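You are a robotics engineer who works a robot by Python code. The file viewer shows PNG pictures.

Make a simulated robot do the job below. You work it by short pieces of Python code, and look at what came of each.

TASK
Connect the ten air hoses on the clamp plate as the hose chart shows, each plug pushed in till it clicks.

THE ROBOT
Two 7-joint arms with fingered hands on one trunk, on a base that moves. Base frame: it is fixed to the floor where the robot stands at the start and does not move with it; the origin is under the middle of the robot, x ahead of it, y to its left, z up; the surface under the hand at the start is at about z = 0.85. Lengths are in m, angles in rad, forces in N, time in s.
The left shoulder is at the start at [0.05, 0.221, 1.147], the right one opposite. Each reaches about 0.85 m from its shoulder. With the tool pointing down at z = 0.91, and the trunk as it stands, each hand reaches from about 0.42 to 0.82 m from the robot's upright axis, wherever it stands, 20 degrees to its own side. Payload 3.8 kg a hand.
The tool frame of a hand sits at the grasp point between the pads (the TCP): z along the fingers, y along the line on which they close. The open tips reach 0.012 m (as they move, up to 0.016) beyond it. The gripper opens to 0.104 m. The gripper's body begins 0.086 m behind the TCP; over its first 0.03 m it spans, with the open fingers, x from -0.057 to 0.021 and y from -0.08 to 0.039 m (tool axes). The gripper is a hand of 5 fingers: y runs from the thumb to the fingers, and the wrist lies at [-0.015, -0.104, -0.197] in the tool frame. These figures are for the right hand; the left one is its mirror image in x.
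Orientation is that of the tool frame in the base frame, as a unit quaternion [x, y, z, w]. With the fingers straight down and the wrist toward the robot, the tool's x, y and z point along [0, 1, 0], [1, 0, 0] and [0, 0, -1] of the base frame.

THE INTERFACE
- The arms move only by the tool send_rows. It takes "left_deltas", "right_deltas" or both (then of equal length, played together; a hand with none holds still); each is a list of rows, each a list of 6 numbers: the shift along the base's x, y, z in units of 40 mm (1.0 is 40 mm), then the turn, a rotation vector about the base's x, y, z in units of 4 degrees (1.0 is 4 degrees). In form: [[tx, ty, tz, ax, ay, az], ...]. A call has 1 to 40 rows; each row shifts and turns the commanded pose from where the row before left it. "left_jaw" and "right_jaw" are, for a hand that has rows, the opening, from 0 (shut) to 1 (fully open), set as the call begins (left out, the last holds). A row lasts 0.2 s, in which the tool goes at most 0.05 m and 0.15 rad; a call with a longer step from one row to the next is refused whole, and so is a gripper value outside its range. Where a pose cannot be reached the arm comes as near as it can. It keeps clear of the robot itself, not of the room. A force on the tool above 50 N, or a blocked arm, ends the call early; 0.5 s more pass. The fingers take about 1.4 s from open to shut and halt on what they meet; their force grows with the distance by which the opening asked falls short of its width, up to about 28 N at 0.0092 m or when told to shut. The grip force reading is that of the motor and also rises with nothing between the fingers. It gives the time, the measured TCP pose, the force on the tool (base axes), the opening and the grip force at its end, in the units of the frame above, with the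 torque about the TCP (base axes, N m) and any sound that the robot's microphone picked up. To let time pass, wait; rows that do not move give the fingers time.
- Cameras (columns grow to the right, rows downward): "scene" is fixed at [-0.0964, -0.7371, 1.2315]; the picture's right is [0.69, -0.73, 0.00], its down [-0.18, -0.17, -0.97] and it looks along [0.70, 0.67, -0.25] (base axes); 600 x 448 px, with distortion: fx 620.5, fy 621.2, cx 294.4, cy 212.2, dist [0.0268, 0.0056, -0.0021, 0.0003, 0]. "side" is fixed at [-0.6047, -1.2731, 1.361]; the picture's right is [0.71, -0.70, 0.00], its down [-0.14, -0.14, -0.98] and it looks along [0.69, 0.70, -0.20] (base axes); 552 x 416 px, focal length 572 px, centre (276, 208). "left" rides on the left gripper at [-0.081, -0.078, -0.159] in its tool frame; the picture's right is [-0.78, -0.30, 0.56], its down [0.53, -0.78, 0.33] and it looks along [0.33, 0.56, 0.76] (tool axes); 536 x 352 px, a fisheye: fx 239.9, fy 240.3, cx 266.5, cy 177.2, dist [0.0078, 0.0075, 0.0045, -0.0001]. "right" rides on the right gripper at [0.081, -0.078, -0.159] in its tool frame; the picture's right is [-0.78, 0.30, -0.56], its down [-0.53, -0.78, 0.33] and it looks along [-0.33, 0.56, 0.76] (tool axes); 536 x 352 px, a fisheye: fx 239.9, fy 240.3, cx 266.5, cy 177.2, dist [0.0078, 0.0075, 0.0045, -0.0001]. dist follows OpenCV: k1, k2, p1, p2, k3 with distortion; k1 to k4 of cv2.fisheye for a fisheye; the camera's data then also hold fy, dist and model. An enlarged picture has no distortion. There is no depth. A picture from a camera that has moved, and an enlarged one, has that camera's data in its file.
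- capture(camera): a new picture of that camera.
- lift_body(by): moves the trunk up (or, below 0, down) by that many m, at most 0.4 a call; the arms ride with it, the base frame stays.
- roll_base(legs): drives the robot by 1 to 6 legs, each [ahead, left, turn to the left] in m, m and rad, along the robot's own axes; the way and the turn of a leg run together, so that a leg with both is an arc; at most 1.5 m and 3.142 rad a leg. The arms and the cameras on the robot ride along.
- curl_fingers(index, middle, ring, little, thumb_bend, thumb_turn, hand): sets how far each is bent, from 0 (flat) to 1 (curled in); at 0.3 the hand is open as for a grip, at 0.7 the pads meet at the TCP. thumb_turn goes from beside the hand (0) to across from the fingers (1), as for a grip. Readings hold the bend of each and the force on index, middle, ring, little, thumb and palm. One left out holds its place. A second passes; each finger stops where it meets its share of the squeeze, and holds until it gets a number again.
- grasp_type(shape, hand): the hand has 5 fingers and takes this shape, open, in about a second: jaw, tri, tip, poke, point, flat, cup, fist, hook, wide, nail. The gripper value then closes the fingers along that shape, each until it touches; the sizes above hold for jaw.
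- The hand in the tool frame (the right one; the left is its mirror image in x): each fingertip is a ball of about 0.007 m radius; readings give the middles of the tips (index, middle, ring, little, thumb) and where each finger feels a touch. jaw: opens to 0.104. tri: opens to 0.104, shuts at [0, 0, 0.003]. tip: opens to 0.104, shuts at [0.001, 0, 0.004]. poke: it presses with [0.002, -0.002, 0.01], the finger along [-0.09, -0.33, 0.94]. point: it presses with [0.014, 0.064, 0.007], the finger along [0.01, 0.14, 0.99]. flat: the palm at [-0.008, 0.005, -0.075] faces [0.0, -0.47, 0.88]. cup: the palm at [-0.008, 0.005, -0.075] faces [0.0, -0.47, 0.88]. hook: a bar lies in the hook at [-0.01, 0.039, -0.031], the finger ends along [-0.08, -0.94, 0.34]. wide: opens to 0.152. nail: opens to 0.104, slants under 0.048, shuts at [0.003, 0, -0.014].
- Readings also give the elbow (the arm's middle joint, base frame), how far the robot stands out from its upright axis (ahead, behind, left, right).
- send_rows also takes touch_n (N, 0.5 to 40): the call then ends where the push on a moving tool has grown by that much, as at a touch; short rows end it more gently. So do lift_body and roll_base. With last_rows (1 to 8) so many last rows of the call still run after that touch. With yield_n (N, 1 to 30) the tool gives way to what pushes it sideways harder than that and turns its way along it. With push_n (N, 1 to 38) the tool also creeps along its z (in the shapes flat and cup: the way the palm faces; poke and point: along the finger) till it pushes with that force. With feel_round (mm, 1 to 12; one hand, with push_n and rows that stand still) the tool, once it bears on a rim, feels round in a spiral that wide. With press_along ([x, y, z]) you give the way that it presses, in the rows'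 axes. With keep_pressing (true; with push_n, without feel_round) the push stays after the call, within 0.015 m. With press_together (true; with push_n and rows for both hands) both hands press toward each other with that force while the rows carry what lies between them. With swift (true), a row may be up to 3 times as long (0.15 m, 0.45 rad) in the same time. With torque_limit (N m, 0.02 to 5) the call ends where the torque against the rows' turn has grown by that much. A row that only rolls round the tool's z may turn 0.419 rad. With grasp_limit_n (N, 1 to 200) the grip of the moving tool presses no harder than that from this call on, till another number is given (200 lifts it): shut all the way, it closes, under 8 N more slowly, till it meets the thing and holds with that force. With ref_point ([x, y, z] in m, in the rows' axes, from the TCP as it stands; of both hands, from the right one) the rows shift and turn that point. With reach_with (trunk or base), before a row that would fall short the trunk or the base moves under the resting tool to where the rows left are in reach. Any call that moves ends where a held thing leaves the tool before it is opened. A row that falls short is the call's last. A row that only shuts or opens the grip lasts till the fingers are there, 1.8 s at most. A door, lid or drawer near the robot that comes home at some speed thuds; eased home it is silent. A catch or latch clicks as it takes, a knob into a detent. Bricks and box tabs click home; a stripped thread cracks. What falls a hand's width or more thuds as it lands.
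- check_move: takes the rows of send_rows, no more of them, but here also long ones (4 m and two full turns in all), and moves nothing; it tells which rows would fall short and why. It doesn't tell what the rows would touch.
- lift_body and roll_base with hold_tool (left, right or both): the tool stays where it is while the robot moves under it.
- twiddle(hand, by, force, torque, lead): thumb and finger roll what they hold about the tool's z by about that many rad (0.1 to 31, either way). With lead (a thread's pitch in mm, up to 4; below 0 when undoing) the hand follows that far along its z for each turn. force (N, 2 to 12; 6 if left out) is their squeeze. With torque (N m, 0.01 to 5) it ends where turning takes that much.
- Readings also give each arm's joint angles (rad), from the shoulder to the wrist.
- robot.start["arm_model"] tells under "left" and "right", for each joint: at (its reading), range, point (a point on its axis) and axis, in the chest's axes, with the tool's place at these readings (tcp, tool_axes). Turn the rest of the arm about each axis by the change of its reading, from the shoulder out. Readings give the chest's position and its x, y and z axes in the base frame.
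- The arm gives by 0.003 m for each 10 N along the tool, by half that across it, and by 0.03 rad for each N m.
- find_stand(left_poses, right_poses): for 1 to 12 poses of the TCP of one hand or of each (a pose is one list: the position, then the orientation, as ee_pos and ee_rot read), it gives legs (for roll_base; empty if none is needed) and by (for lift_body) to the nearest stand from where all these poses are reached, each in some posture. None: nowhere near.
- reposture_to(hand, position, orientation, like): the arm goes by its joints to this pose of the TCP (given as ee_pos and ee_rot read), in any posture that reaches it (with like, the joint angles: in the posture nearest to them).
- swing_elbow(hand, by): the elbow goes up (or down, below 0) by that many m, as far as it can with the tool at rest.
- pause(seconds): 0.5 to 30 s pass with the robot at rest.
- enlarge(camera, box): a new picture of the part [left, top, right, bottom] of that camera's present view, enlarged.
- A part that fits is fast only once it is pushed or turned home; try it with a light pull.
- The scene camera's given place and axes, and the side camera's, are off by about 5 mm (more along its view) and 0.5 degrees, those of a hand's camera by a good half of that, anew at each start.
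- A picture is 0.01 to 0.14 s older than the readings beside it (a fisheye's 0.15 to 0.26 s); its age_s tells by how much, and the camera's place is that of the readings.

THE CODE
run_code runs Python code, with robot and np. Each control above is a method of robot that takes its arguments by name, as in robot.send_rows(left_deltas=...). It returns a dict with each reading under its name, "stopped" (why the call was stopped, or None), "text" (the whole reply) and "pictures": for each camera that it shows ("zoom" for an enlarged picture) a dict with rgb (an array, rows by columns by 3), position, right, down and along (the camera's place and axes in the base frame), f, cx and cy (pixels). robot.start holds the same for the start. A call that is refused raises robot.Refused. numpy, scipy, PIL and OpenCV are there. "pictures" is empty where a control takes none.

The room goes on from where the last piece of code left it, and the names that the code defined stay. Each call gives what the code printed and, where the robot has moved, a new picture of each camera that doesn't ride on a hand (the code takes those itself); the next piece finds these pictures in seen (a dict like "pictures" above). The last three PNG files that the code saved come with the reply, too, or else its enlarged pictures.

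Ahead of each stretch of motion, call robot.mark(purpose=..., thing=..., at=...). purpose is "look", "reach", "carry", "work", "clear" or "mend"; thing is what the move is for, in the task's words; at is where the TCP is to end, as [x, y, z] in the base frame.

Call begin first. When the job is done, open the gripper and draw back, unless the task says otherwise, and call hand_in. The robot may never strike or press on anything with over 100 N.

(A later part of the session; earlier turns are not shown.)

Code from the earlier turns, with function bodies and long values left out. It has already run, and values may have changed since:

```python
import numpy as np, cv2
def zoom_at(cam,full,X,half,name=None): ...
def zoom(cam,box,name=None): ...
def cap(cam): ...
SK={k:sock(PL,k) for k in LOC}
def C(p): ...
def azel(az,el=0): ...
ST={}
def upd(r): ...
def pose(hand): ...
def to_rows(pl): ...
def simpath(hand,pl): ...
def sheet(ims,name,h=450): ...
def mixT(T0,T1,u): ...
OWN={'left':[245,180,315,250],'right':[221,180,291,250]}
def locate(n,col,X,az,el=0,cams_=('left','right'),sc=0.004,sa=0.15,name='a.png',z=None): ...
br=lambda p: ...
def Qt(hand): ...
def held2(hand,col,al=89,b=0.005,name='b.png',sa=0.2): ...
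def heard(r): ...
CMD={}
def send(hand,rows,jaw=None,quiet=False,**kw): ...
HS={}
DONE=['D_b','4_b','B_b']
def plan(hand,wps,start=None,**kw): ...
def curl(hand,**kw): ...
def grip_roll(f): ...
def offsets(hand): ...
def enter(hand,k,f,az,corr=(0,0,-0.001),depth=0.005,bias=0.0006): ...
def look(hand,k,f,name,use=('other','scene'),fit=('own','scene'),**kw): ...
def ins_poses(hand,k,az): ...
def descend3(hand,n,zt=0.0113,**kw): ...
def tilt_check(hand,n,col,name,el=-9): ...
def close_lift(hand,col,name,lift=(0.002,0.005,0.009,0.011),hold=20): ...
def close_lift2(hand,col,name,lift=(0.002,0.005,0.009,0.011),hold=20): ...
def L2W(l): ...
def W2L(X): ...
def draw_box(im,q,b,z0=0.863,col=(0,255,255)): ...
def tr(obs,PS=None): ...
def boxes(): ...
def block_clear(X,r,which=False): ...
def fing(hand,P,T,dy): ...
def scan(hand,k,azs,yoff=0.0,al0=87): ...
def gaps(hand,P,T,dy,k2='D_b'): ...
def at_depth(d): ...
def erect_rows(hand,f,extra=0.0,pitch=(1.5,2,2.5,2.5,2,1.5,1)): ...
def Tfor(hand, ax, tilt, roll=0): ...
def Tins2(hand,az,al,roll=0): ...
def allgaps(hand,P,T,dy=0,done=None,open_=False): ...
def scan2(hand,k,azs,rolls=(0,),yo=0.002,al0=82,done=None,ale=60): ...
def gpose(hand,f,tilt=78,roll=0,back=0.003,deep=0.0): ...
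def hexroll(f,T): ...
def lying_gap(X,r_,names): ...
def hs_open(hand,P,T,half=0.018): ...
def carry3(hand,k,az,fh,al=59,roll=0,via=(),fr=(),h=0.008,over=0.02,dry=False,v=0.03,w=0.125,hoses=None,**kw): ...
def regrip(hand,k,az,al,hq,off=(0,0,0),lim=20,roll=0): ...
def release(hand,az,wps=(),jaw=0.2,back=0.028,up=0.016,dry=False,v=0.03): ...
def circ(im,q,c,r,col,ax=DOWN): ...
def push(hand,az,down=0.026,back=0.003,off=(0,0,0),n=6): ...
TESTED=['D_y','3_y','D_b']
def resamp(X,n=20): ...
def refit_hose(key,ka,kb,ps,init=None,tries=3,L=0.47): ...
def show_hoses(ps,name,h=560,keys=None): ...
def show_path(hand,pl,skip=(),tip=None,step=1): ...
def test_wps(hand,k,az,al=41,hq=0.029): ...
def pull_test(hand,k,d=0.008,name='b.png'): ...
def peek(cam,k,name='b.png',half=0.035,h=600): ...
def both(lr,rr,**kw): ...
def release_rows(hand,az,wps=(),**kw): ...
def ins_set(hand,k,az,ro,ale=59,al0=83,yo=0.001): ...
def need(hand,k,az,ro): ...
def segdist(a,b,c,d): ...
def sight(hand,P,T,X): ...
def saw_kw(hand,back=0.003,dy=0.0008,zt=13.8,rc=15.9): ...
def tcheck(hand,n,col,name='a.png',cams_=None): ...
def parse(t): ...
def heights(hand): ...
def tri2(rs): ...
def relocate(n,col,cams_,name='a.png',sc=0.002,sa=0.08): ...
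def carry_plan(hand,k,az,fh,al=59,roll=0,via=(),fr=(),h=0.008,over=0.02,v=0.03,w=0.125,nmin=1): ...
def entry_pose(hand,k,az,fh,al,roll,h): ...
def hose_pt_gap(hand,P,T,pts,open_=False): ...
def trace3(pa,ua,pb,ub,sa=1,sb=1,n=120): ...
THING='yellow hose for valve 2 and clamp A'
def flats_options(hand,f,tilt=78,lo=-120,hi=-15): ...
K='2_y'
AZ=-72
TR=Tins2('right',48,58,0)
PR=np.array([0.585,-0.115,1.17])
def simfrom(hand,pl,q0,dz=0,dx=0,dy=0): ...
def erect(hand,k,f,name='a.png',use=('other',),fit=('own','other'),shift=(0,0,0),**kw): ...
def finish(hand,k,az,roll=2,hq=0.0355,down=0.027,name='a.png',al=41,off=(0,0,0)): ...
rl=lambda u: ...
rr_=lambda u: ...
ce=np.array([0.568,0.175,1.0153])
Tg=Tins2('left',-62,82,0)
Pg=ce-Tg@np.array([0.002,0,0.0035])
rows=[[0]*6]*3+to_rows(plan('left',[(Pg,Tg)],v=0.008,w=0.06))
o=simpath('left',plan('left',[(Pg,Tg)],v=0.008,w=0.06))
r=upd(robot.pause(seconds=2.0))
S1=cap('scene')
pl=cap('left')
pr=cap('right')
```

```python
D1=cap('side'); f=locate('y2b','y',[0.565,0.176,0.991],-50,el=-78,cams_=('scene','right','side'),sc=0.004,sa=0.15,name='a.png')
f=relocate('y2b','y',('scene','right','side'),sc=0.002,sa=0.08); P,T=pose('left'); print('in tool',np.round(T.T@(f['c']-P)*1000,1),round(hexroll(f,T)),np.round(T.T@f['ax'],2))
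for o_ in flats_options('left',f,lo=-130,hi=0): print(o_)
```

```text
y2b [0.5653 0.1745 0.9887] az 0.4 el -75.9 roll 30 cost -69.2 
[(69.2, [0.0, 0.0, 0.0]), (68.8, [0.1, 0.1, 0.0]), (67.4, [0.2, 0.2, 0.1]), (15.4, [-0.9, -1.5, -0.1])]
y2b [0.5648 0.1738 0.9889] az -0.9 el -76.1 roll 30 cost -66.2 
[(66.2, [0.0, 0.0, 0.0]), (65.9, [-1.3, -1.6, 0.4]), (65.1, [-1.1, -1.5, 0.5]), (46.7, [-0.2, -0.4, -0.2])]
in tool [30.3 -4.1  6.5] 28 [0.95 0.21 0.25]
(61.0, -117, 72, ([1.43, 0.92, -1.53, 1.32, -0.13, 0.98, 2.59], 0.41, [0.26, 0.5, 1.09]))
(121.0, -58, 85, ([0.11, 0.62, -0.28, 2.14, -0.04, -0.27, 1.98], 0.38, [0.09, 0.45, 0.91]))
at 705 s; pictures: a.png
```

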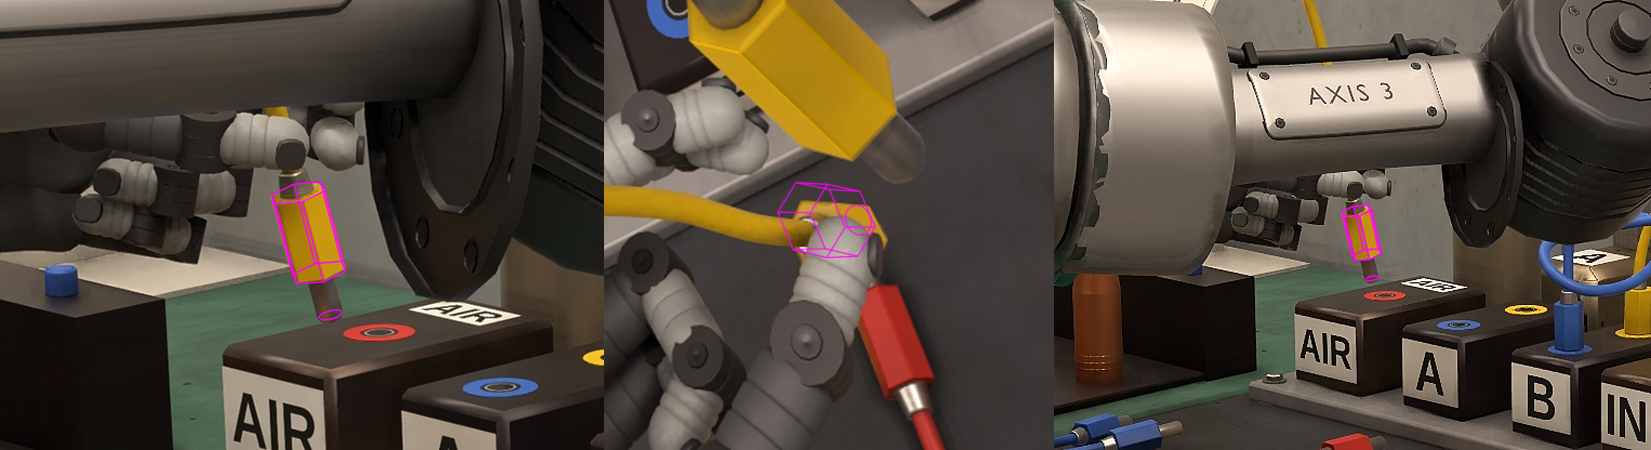

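```python
f['c']=f['c']+[-0.0012,-0.0015,0.0003]
Pg,Tg=gpose('left',f,79,119,back=0.0015); pl_=plan('left',[(Pg,Tg)],v=0.007,w=0.06); o=simpath('left',pl_); print(np.round(o[-1][0],2),o[-1][1])
r=send('left',to_rows(pl_),jaw=0.2); print(r['left_joint angles'],r['chest position'])
for i in range(2):
    r=upd(robot.pause(seconds=0.6)); _=cap('side'); f=relocate('y2b','y',('left','scene'),sc=0.003,sa=0.08); P,T=pose('left'); print(r['t'],'in tool',np.round(T.T@(f['c']-P)*1000,1),round(hexroll(f,T)),np.round(T.T@f['ax'],2))
```

```text
[ 0.33  0.96 -0.59  2.12 -0.78 -0.35  3.  ] 2.455561748835233e-06
t=706.6 ee_pos=[0.5616, 0.1733, 0.9899] wrist_force=[-0.1, 0.0, 1.4] finger forces=[0.1, 0.0, 0.0, 0.0, 0.0, 0.0] tips [[-9.6, 16.8, 4.0], [9.4, 17.4, 3.3], [0.2, -18.4, 3.0]] 
[0.33, 0.958, -0.597, 2.124, -0.754, -0.36, 2.971] [0.0309, 0.0622, 1.1515]
y2b [0.5646 0.1728 0.9866] az -13.7 el -77.4 roll 24 cost -64.9 
[(64.9, [0.0, 0.0, 0.0]), (63.9, [0.2, -0.1, -0.0]), (63.3, [0.2, -0.1, 0.0]), (63.3, [0.1, -0.1, -0.0])]
707.2 in tool [3.4 2.  2.2] 22 [ 0.97 -0.05  0.22]
y2b [0.5638 0.1735 0.9866] az -13.1 el -77.1 roll 24 cost -64.6 
[(64.6, [0.0, 0.0, 0.0]), (64.6, [-0.0, 0.0, 0.0]), (63.9, [-0.1, 0.1, -0.0]), (63.7, [-0.1, 0.1, -0.0])]
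707.8 in tool [3.4 1.4 1.1] 21 [ 0.97 -0.04  0.22]
at 708 s; pictures: scene, side, a.png
```

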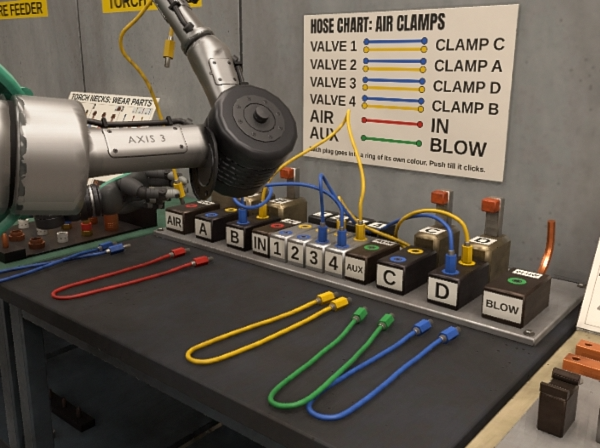

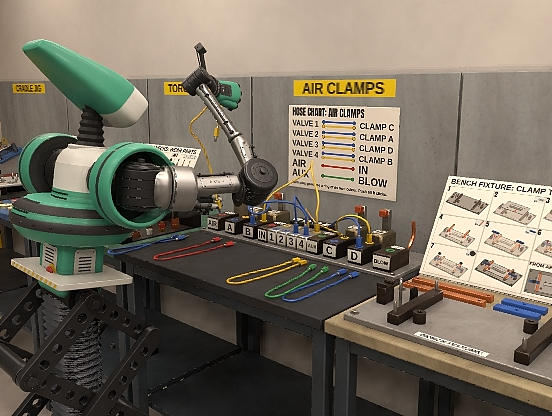

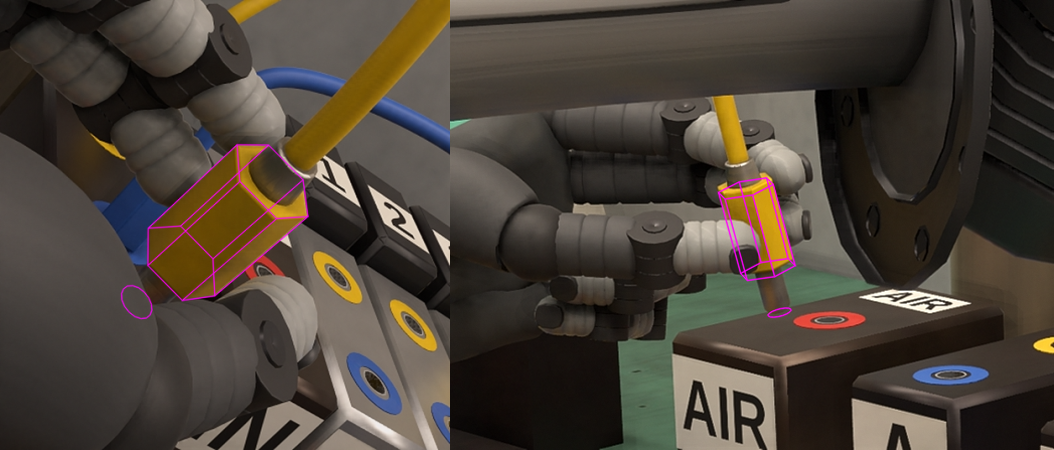

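```python
d=T@np.array([0.0007,0.001,-0.0012])
r=send('left',[[*map(float,d/0.04),0,0,0],[0]*6,[0]*6],jaw=0,grasp_limit_n=19); print(offsets('left')); _=cap('side'); _=cap('right')
fl=held2('left','y',al=78,b=0.002,name='b.png',sa=0.1); print(grip_roll(fl))
plL=carry_plan('left',K,AZ,fl,al=56,roll=6,via=[(0.60,0.165,1.09),(0.66,0.11,1.12),(0.725,0.04,1.11),(0.752,-0.005,1.03)],fr=[0.45,0.8,1,1],h=0.008,over=0.018,v=0.025)
o=simpath('left',plL); print(len(o),np.round(o[-1][0],2),max(x[1] for x in o),np.round([x[0][5] for x in o],2))
n_=len(plL[0]); plR=plan('right',[(np.array([0.55,0.04,1.345]),mixT(pose('right')[1],TR,0.2)),(np.array([0.57,-0.05,1.29]),mixT(pose('right')[1],TR,0.6)),(PR+[0,0,0.02],TR)],v=0.028,nmin=n_)
print([round(float(np.linalg.norm(a[0]-b[0])),2) for a,b in zip(plL[0],plR[0])])
lr,rr=to_rows(plL),to_rows(plR); n=max(len(lr),len(rr)); lr+= [[0]*6]*(n-len(lr)); rr+=[[0]*6]*(n-len(rr))
cm=robot.check_move(left_deltas=lr,right_deltas=rr)['text']; print(cm[:200])
```

```text
t=708.9 ee_pos=[0.5627, 0.1747, 0.989] wrist_force=[0.3, -0.6, 0.5] finger forces=[9.3, 8.9, 0.0, 0.0, 18.2, 0.0] tips [[-8.9, 10.9, 4.3], [9.6, 11.1, 3.3], [-0.5, -12.8, 3.5]] 
[-2.2, 0.4, -1.9]
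held: centre [2.2 0.8 2.1] tilt 75.1 side 1.6 alts [(36.7, [0.0, 0.0, 0.0]), (36.7, [0.3, -0.1, -0.1]), (36.4, [0.1, 0.0, 0.0]), (36.1, [0.3, -0.1, -0.2])]
25.578997286942304
22 [ 1.39  0.26 -1.39  1.15  0.46 -0.51  1.97] 5.909472833324608e-05 [-0.37 -0.41 -0.45 -0.47 -0.5  -0.55 -0.59 -0.64 -0.67 -0.69 -0.7  -0.7
 -0.69 -0.67 -0.64 -0.6  -0.58 -0.56 -0.54 -0.52 -0.51 -0.51]
[0.35, 0.34, 0.32, 0.31, 0.29, 0.28, 0.27, 0.26, 0.25, 0.25, 0.25, 0.25, 0.25, 0.26, 0.27, 0.28, 0.28, 0.29, 0.29, 0.3, 0.3, 0.3]
every row is in reach
left fingertips at the last pose, as now bent (base frame): [[0.753, -0.03, 0.956], [0.751, -0.02, 0.941], [0.713, 0.031, 0.961], [0.709, 0.042, 0.955], [0.729, -0.032, 0.946]]
r
at 709 s; pictures: scene, side, b.png
```

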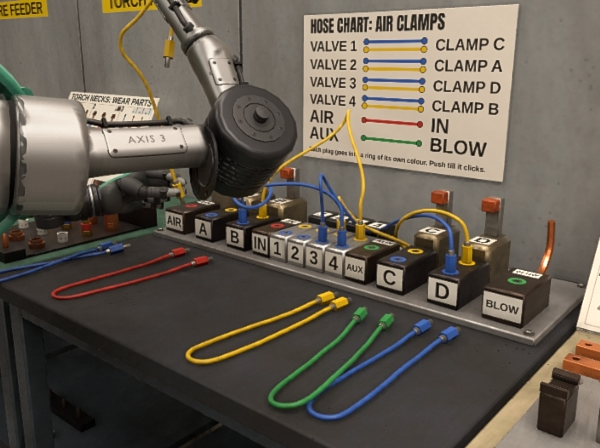

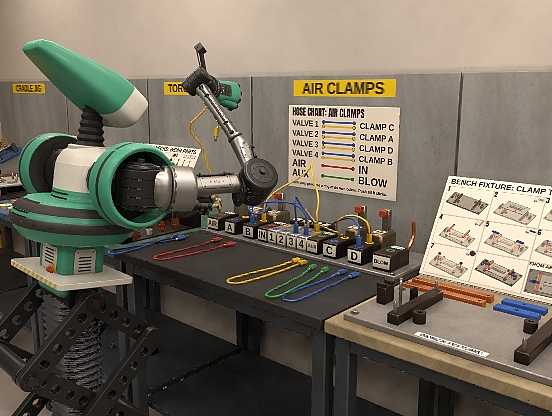

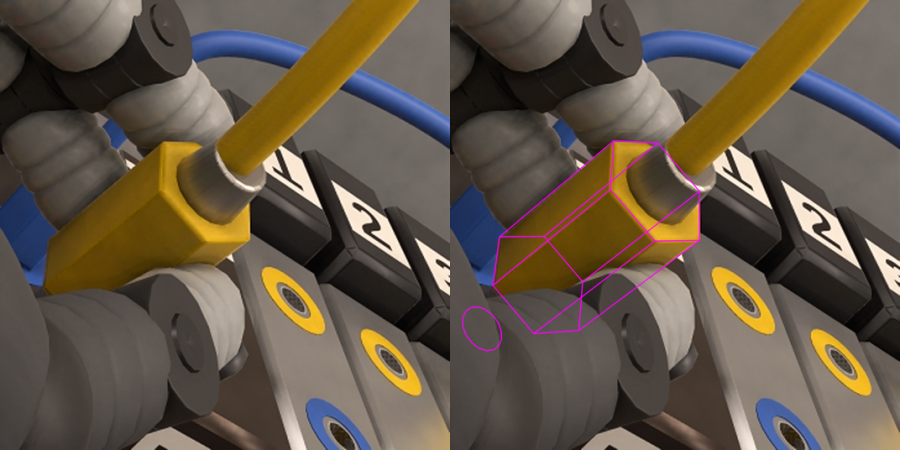

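```python
robot.mark(purpose='carry',thing=THING,at=list(map(float,plL[0][-1][0])))
r=both(lr,rr); CMD['left']=plL[0][-1]; print(ST['left_ft_torque'],plL[0][-1][0],offsets('left'))
S1=cap('scene'); D1=cap('side'); f=look('left',K,fl,'a.png',use=('other',),fit=('own','other'))
```

```text
t=713.9 ee_pos=[0.7399, -0.0257, 0.9488] wrist_force=[-0.9, 0.8, 1.1] finger forces=[7.6, 9.1, 0.0, 0.0, 17.2, 0.1] tips [[-8.6, 9.6, 4.1], [9.6, 11.1, 3.3], [1.1, -11.2, 3.1]] 
t=713.9 ee_pos=[0.5839, -0.1158, 1.1898] wrist_force=[-1.0, 0.1, -0.4] finger forces=[0.0, 0.0, 0.0, 0.1, 0.0, 0.1] tips [[8.2, 4.1, 4.8], [-5.9, 6.4, 6.4], [-1.3, -10.2, 4.0]] 
[0.06, -0.01, -0.02] [ 0.74125873 -0.02712476  0.94881095] [-4.3, -0.3, -0.8]
held: centre [ 3.1 -1.1 -0.2] tilt 67.0 side 0.2 alts [(51.1, [0.0, 0.0, 0.0]), (50.5, [0.0, -0.1, -0.0])]
own shift [-0.2  0.8] 528 other [-2.6 -0.6] 469 | tip - socket (mm) [-3.5 -4.7  8.2] lean (deg) [ 2.3 12.3]
at 714 s; pictures: scene, side, a.png
```

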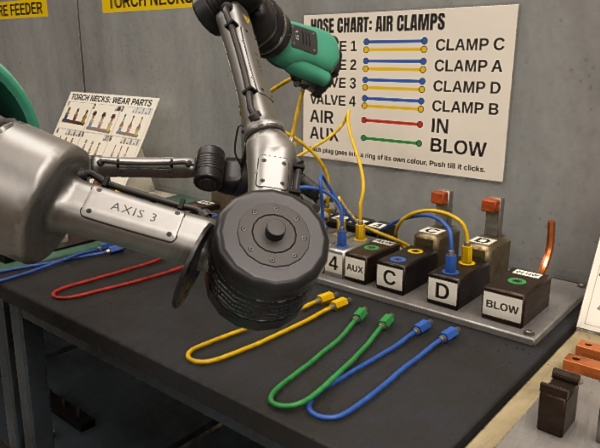

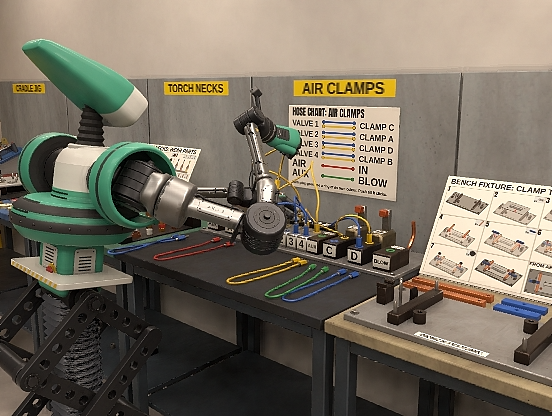

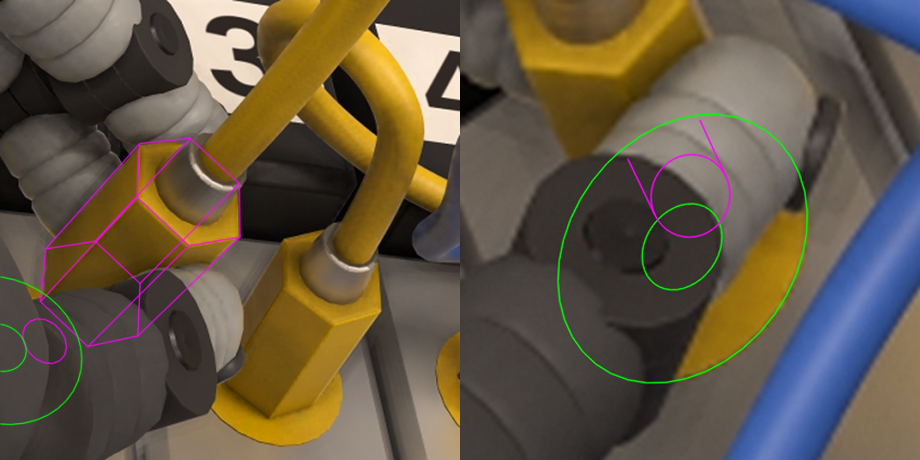

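```python
r=enter('left',K,f,AZ,corr=tuple(0.0013*f['ax']),depth=0.0045,bias=0.0003); print(ST['left_ft_torque'],r.get('left_touch'))
f=look('left',K,f,'a.png',use=('other',),fit=('own','other')); e_=f['tip']-SK[K]
if np.linalg.norm(e_[:2])<0.0025 and e_[2]<-0.001: f=erect('left',K,f,name='b.png',shift=(-0.5*e_[0],0,0))
```

```text
t=715.5 ee_pos=[0.7433, -0.0199, 0.9383] wrist_force=[-1.5, -0.8, 2.7] finger forces=[7.9, 8.6, 0.1, 0.0, 17.5, 0.0] tips [[-8.6, 9.6, 4.1], [9.6, 11.1, 3.3], [-0.5, -13.7, 3.4]] 
[0.08, 0.05, 0.02] [[-0.0076, 0.0082, -0.0003], [0.0096, 0.0072, 0.0039], None, None, [0.0015, -0.0082, 0.0018]]
held: centre [ 1.5 -0.7  1.3] tilt 66.1 side -0.8 alts [(57.6, [0.0, 0.0, 0.0]), (57.5, [-0.0, 0.1, 0.0])]
own shift [-0.2  0. ] 594 other [-2.4 -0.3] 533 | tip - socket (mm) [ 0.8 -0.7 -1.9] lean (deg) [ 2.1 11. ]
t=717.4 ee_pos=[0.7429, -0.0167, 0.9323] wrist_force=[-1.9, -2.6, 3.5] finger forces=[6.9, 10.1, 0.0, 0.1, 19.0, 0.0] tips [[-7.7, 8.4, 3.2], [8.9, 9.5, 3.1], [-1.7, -11.6, 2.4]] 
[0.03, 0.09, 0.04] [[-0.007, 0.0069, -0.0025], [0.0081, 0.0072, 0.003], None, None, [-0.0013, -0.0061, 0.0017]] []
held: centre [ 3.3  1.5 -1.1] tilt 44.0 side -11.1 alts [(50.5, [0.0, 0.0, 0.0]), (50.1, [-0.1, 0.0, 0.0])]
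own shift [0.3 1.1] 697 other [-1.2  2.4] 562 | tip - socket (mm) [ 0.9 -0.2 -7.6] lean (deg) [ 1.4 -0.7]
at 717 s; pictures: scene, side, a.png, b.png
```

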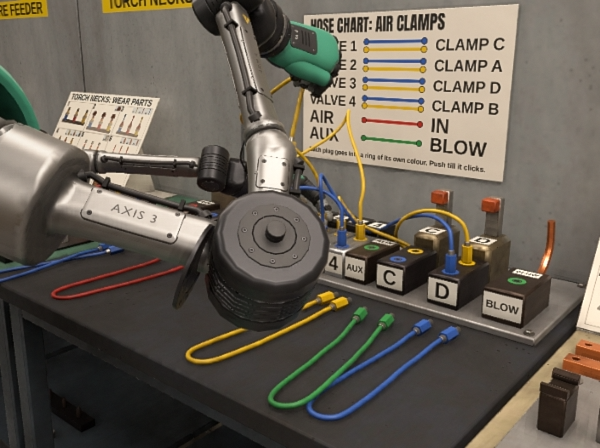

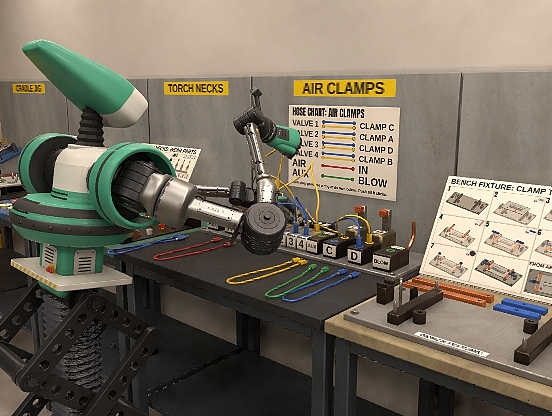

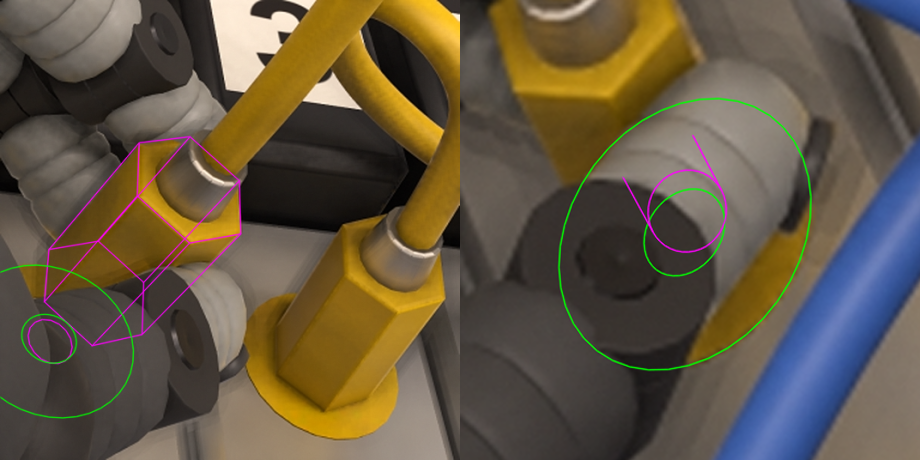

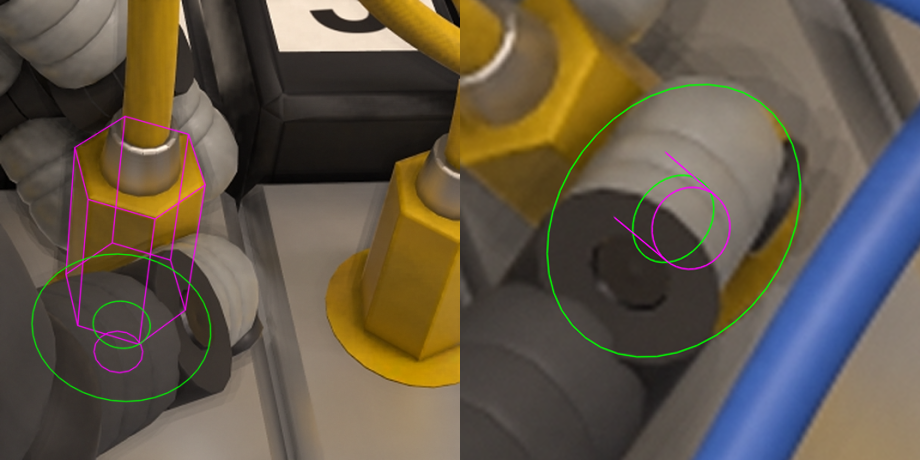

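```python
finish('left',K,AZ,hq=0.0362,off=tuple(-0.0008*azel(AZ)),down=0.028)
```

```text
t=719.3 ee_pos=[0.7429, -0.0124, 0.951] wrist_force=[0.3, 1.1, -0.1] finger forces=[0.0, 0.1, 0.0, 0.1, 0.1, 0.0] tips [[-9.0, 16.5, 4.1], [8.5, 17.7, 4.1], [-1.7, -17.6, 3.1]] 
t=720.7 ee_pos=[0.7431, -0.012, 0.9515] wrist_force=[0.5, 1.0, 1.5] finger forces=[2.7, 10.7, 0.0, 0.0, 13.0, 0.0] tips [[-8.1, 4.7, 2.4], [9.9, 10.1, 5.7], [-0.7, -9.5, 2.2]] 
[[-0.0032, 0.001, 0.0021], [0.0084, 0.0062, 0.0065], None, None, [0.0011, -0.0061, 0.0037]] [-0.3, 0.8, 1.5]
t=722.4 ee_pos=[0.7428, -0.011, 0.941] wrist_force=[3.1, -0.8, 25.5] finger forces=[11.7, 20.6, 0.0, 0.0, 25.3, 0.1] tips [[-9.1, 5.5, 3.7], [5.6, 10.8, 3.7], [-5.3, -8.2, 2.2]] ['heard: snap']
['heard: snap'] [[-0.0061, 0.0044, 0.0014], [0.0043, 0.0075, 0.0062], None, None, [-0.0031, -0.0047, 0.0031]] [0.09, -0.08, 0.01]
t=723.5 ee_pos=[0.7426, -0.0102, 0.9438] wrist_force=[1.5, -3.4, -4.8] finger forces=[6.7, 16.9, 0.0, 0.0, 17.5, 0.0] tips [[-7.9, 5.0, 3.2], [5.7, 9.4, 4.9], [-4.2, -9.1, 2.3]] 
rise 2.8 []
at 724 s; pictures: scene, side, a.png
```

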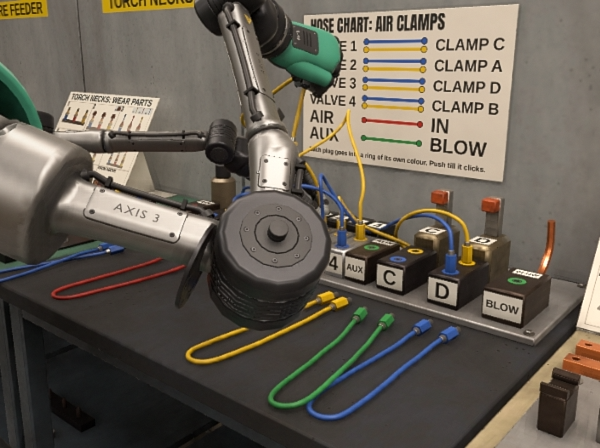

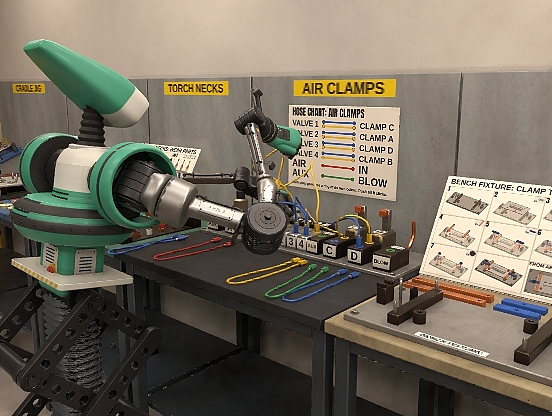

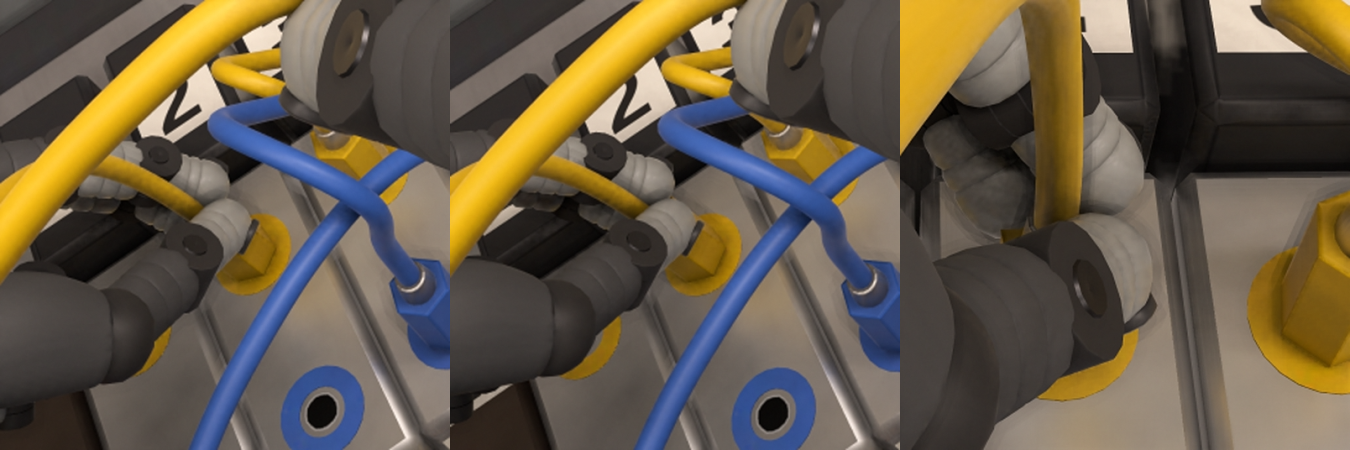

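```python
p0=peek('right',K,name=None,half=0.02)
r=send('left',[[0,0,0.0015/0.04,0,0,0]]*2+[[0]*6]*2); print(heard(r),r.get('left_mean force'))
sheet([p0,peek('right',K,name=None,half=0.02),zoom('left',OWN['left'])],'a.png',450)
```

```text
t=725.2 ee_pos=[0.7427, -0.0093, 0.9482] wrist_force=[2.9, -3.7, -2.9] finger forces=[0.1, 12.2, 0.0, 0.0, 14.5, 0.0] tips [[-9.6, 0.4, 2.2], [10.1, 9.9, 6.4], [-2.1, -7.8, 2.7]] 
[] [1.92, -3.14, -5.05]
at 725 s; pictures: scene, side, a.png
```

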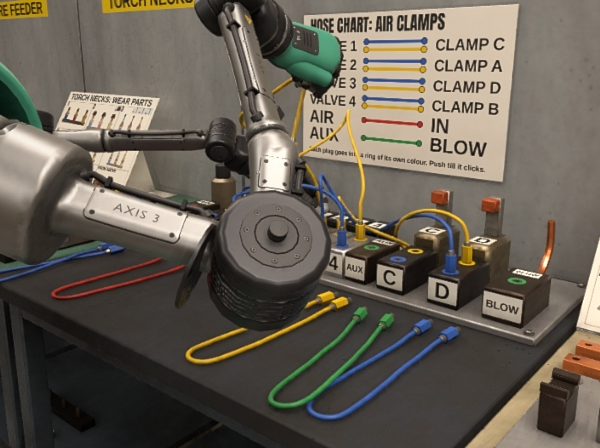

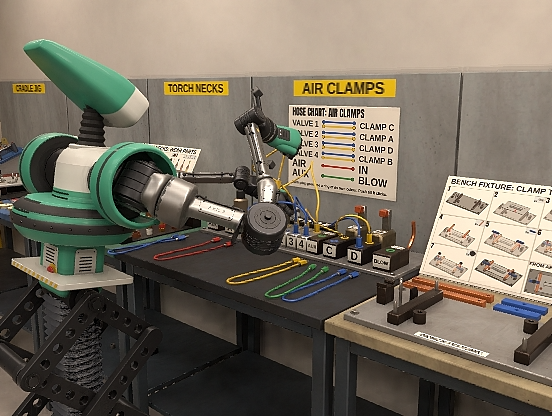

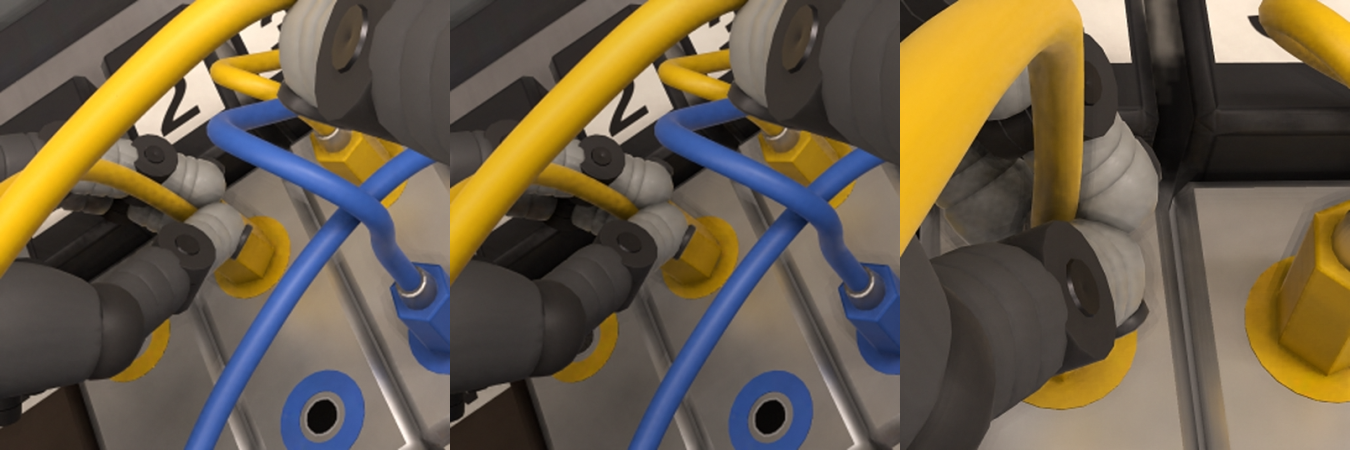

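```python
def hex_test(hand,k,az,al=48,hq=0.0205,roll=2,pull=0.0095,name='a.png'):
    oh='left' if hand=='right' else 'right'
    robot.mark(purpose='work',thing=THING,at=list(map(float,SK[k]+[0,0,hq+0.003])))
    r=regrip(hand,k,az,al,hq,lim=24,roll=roll); print(offsets(hand) if r.get(hand+'_touch') else None); p0=peek(oh,k,name=None,half=0.02)
    z0=pose(hand)[0][2]; F0=np.array(r.get(hand+'_mean force',[0,0,0]))
    r=send(hand,[[0,0,pull/3/0.04,0,0,0]]*3+[[0]*6]*2); print('rise',round(1000*(pose(hand)[0][2]-z0),1),heard(r),F0,r.get(hand+'_mean force'))
    sheet([p0,peek(oh,k,name=None,half=0.02),zoom(hand,OWN[hand])],name,450); return r
T2=Tins2('left',AZ,48,2); print(allgaps('left',SK[K]+[0,0,0.0205]-T2@Qt('left'),T2,open_=True))
r=hex_test('left',K,AZ)
```

```text
[ 2  8 27 31]
t=726.9 ee_pos=[0.742, -0.0115, 0.9352] wrist_force=[-0.6, -0.9, 1.8] finger forces=[0.0, 0.0, 0.0, 0.0, 0.1, 0.0] tips [[-9.0, 17.4, 3.7], [8.9, 17.9, 4.2], [0.0, -18.4, 3.2]] 
t=728.5 ee_pos=[0.7434, -0.0112, 0.935] wrist_force=[0.8, -2.2, 0.4] finger forces=[9.8, 11.4, 0.1, 0.0, 18.0, 0.0] tips [[-9.0, 10.5, 4.0], [8.6, 10.9, 4.4], [0.0, -11.8, 2.5]] 
[-2.2, 1.7, 0.1]
t=730.0 ee_pos=[0.743, -0.0122, 0.9389] wrist_force=[-3.1, -3.3, -7.3] finger forces=[10.4, 17.0, 0.0, 0.0, 21.3, 0.1] tips [[-9.1, 6.8, 3.7], [6.4, 12.0, 3.9], [2.0, -11.5, 3.5]] 
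rise 3.9 [] [-0.06 -1.14  0.92] [-0.57, -4.17, -8.26]
at 730 s; pictures: scene, side, a.png
```

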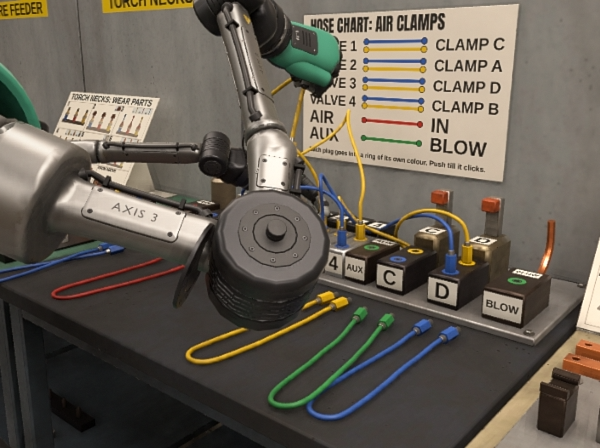

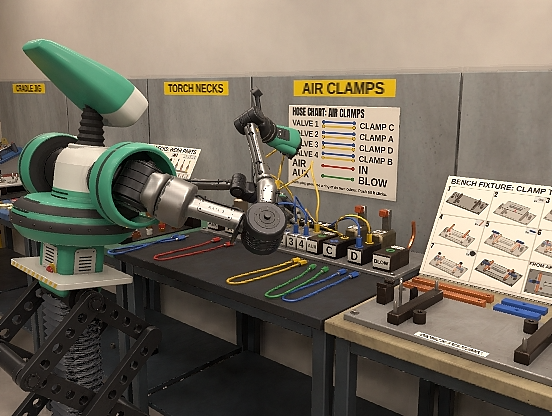

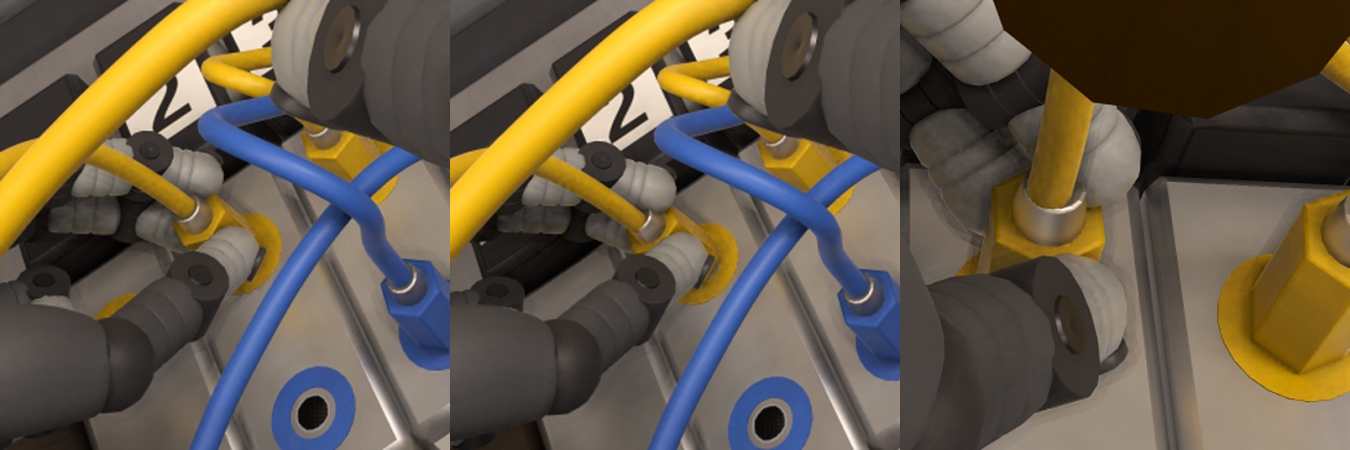

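```python
import inspect
S1=cap('scene'); D1=cap('side')
sheet([zoom('scene',[200,60,520,300]), zoom('side',[200,90,440,270])],'a.png',560)
sheet([cap('left'),cap('right')],'b.png',460)
print(list(HS.keys()), DONE)
```

```text
plan (hand, wps, v=0.035, w=0.125, blend=0.03, start=None, ease=True, nmin=1)
['4Bb', '3Db', '3Dy', 'nozzle', '4By'] ['D_b', '4_b', 'B_b', '3_b', 'D_y', '3_y', 'B_y', '4_y']
at 730 s; pictures: a.png, b.png
```

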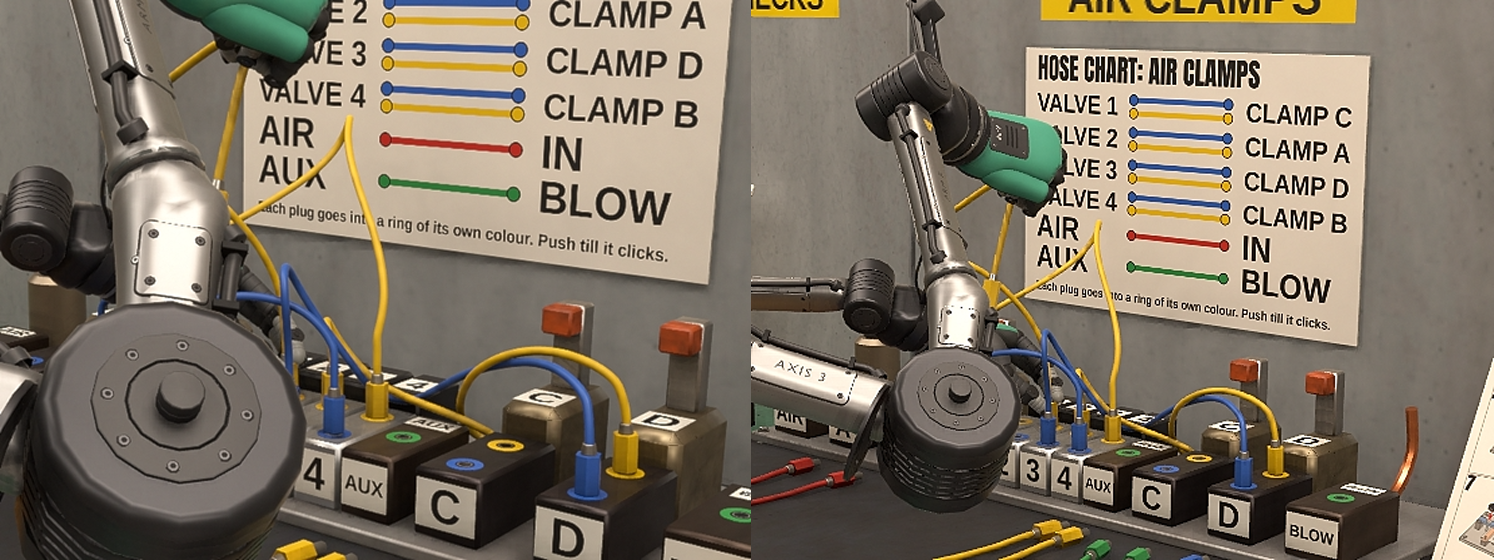

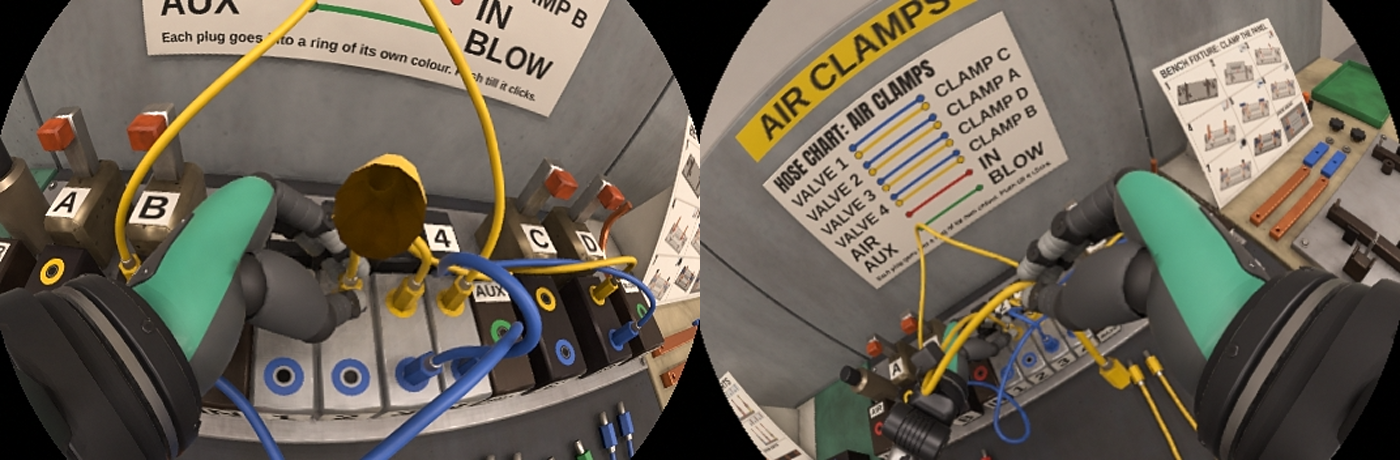

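```python
DONE.append('2_y'); 
try: TESTED.append('2_y')
except Exception as e: print(e)
for h in('left','right'):
    P,T=pose(h); print(h,np.round(P,3),np.round(T,2).tolist(),np.round(ST[h+'_joint angles'],2),ST[h+'_wrist_force'],ST[h+'_elbow'] if h+'_elbow' in ST else None)
print([k for k in ST.keys()])
pr=cap('right'); pl_=cap('left'); print(pl_['position'],pr['position'])
sheet([zoom('right',[110,160,340,352])],'a.png',800)
sheet([S1,D1],'b.png',520)
```

```text
left [ 0.743 -0.012  0.939] [[-0.18, 0.95, 0.25], [0.65, 0.31, -0.69], [-0.74, 0.03, -0.68]] [ 1.43  0.25 -1.37  1.11  0.7  -0.65  1.72] [-3.1, -3.3, -7.3] [0.3484, 0.3266, 1.0736]
right [ 0.584 -0.117  1.19 ] [[0.36, 0.74, 0.57], [0.4, -0.67, 0.63], [0.85, -0.0, -0.53]] [ 1.11  0.86 -0.42  2.16  0.74 -1.5   1.86] [0.4, -0.2, -0.6] [0.2502, -0.3714, 1.0549]
['stopped', 'text', 't', 'left_ee_pos', 'left_ee_rot', 'left_wrist_force', 'left_ft_torque', 'left_finger_gap', 'left_grip_force', 'left_shape', 'left_bend', 'left_finger forces', 'left_fingertips', 'left_joint angles', 'left_elbow', 'right_ee_pos', 'right_ee_rot', 'right_wrist_force', 'right_ft_torque', 'right_finger_gap', 'right_grip_force', 'right_shape', 'right_bend', 'right_finger forces', 'right_fingertips', 'right_joint angles', 'right_elbow', 'trunk travel left (down, up)', 'robot x, y, heading', 'stands out', 'chest position', 'chest axes', "right joints allow a turn about the tool's z of", 'right_touch', 'left_mean force', 'right_mean force', 'stopped in row 4 (right hand)', 'heard', "left joints allow a turn about the tool's z of", 'left_touch', 'stopped in row 1 (left hand)', 'stopped in row 3 (left hand)', 'stopped in row 5 (left hand)', 'stopped in row 4 (left hand)', 'stopped in row 2 (left hand)']
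[0.6436 0.0234 1.1045] [ 0.464  -0.1304  1.3429]
at 730 s; pictures: a.png, b.png
```

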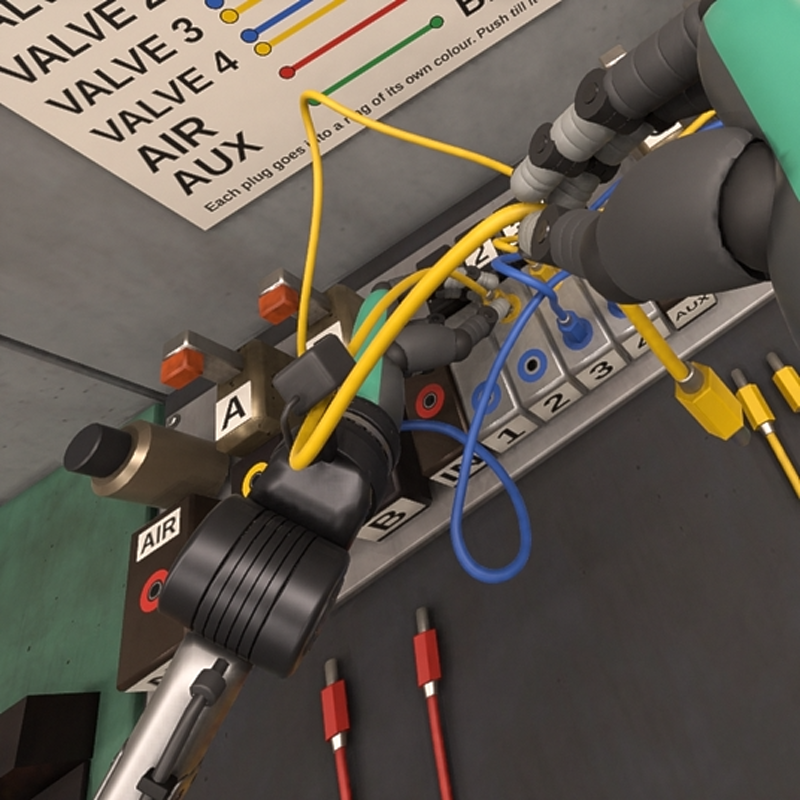

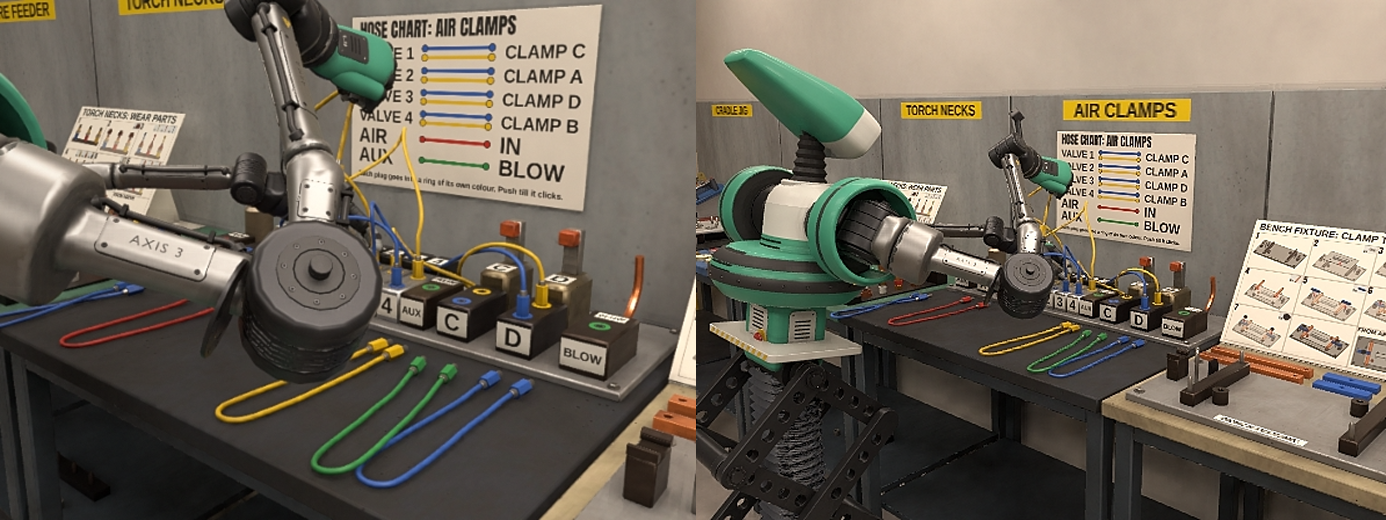

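```python
pr=cap('right'); D1=cap('side')
u_r=np.array([110+708/800*192*(230/192)*1,0])
z=zoom('right',[110,160,340,352]); print(z['rgb'].shape, z['f'], z['cx'], z['cy'])
zs=zoom('side',[240,150,320,210]); print(zs['rgb'].shape)
sheet([z,zs],'a.png',560)
print({k:np.round(resamp(HS[k],12),3).tolist() for k in ['4Bb','4By']})
```

```text
(536, 536, 3) 399.4 381.0 71.3
(416, 552, 3)
{'4Bb': [[0.679, 0.133, 0.952], [0.681, 0.117, 0.992], [0.679, 0.082, 1.016], [0.665, 0.042, 1.015], [0.63, 0.018, 1.011], [0.588, 0.012, 1.011], [0.588, 0.04, 1.025], [0.627, 0.026, 1.029], [0.656, -0.006, 1.025], [0.676, -0.043, 1.016], [0.687, -0.079, 0.995], [0.692, -0.102, 0.96]], '4By': [[0.737, 0.135, 0.953], [0.751, 0.119, 0.991], [0.771, 0.092, 1.021], [0.794, 0.064, 1.046], [0.826, 0.042, 1.068], [0.849, 0.024, 1.101], [0.825, 0.003, 1.119], [0.791, -0.015, 1.098], [0.783, -0.045, 1.067], [0.77, -0.073, 1.035], [0.751, -0.09, 0.998], [0.742, -0.096, 0.955]]}
at 730 s; pictures: a.png
```

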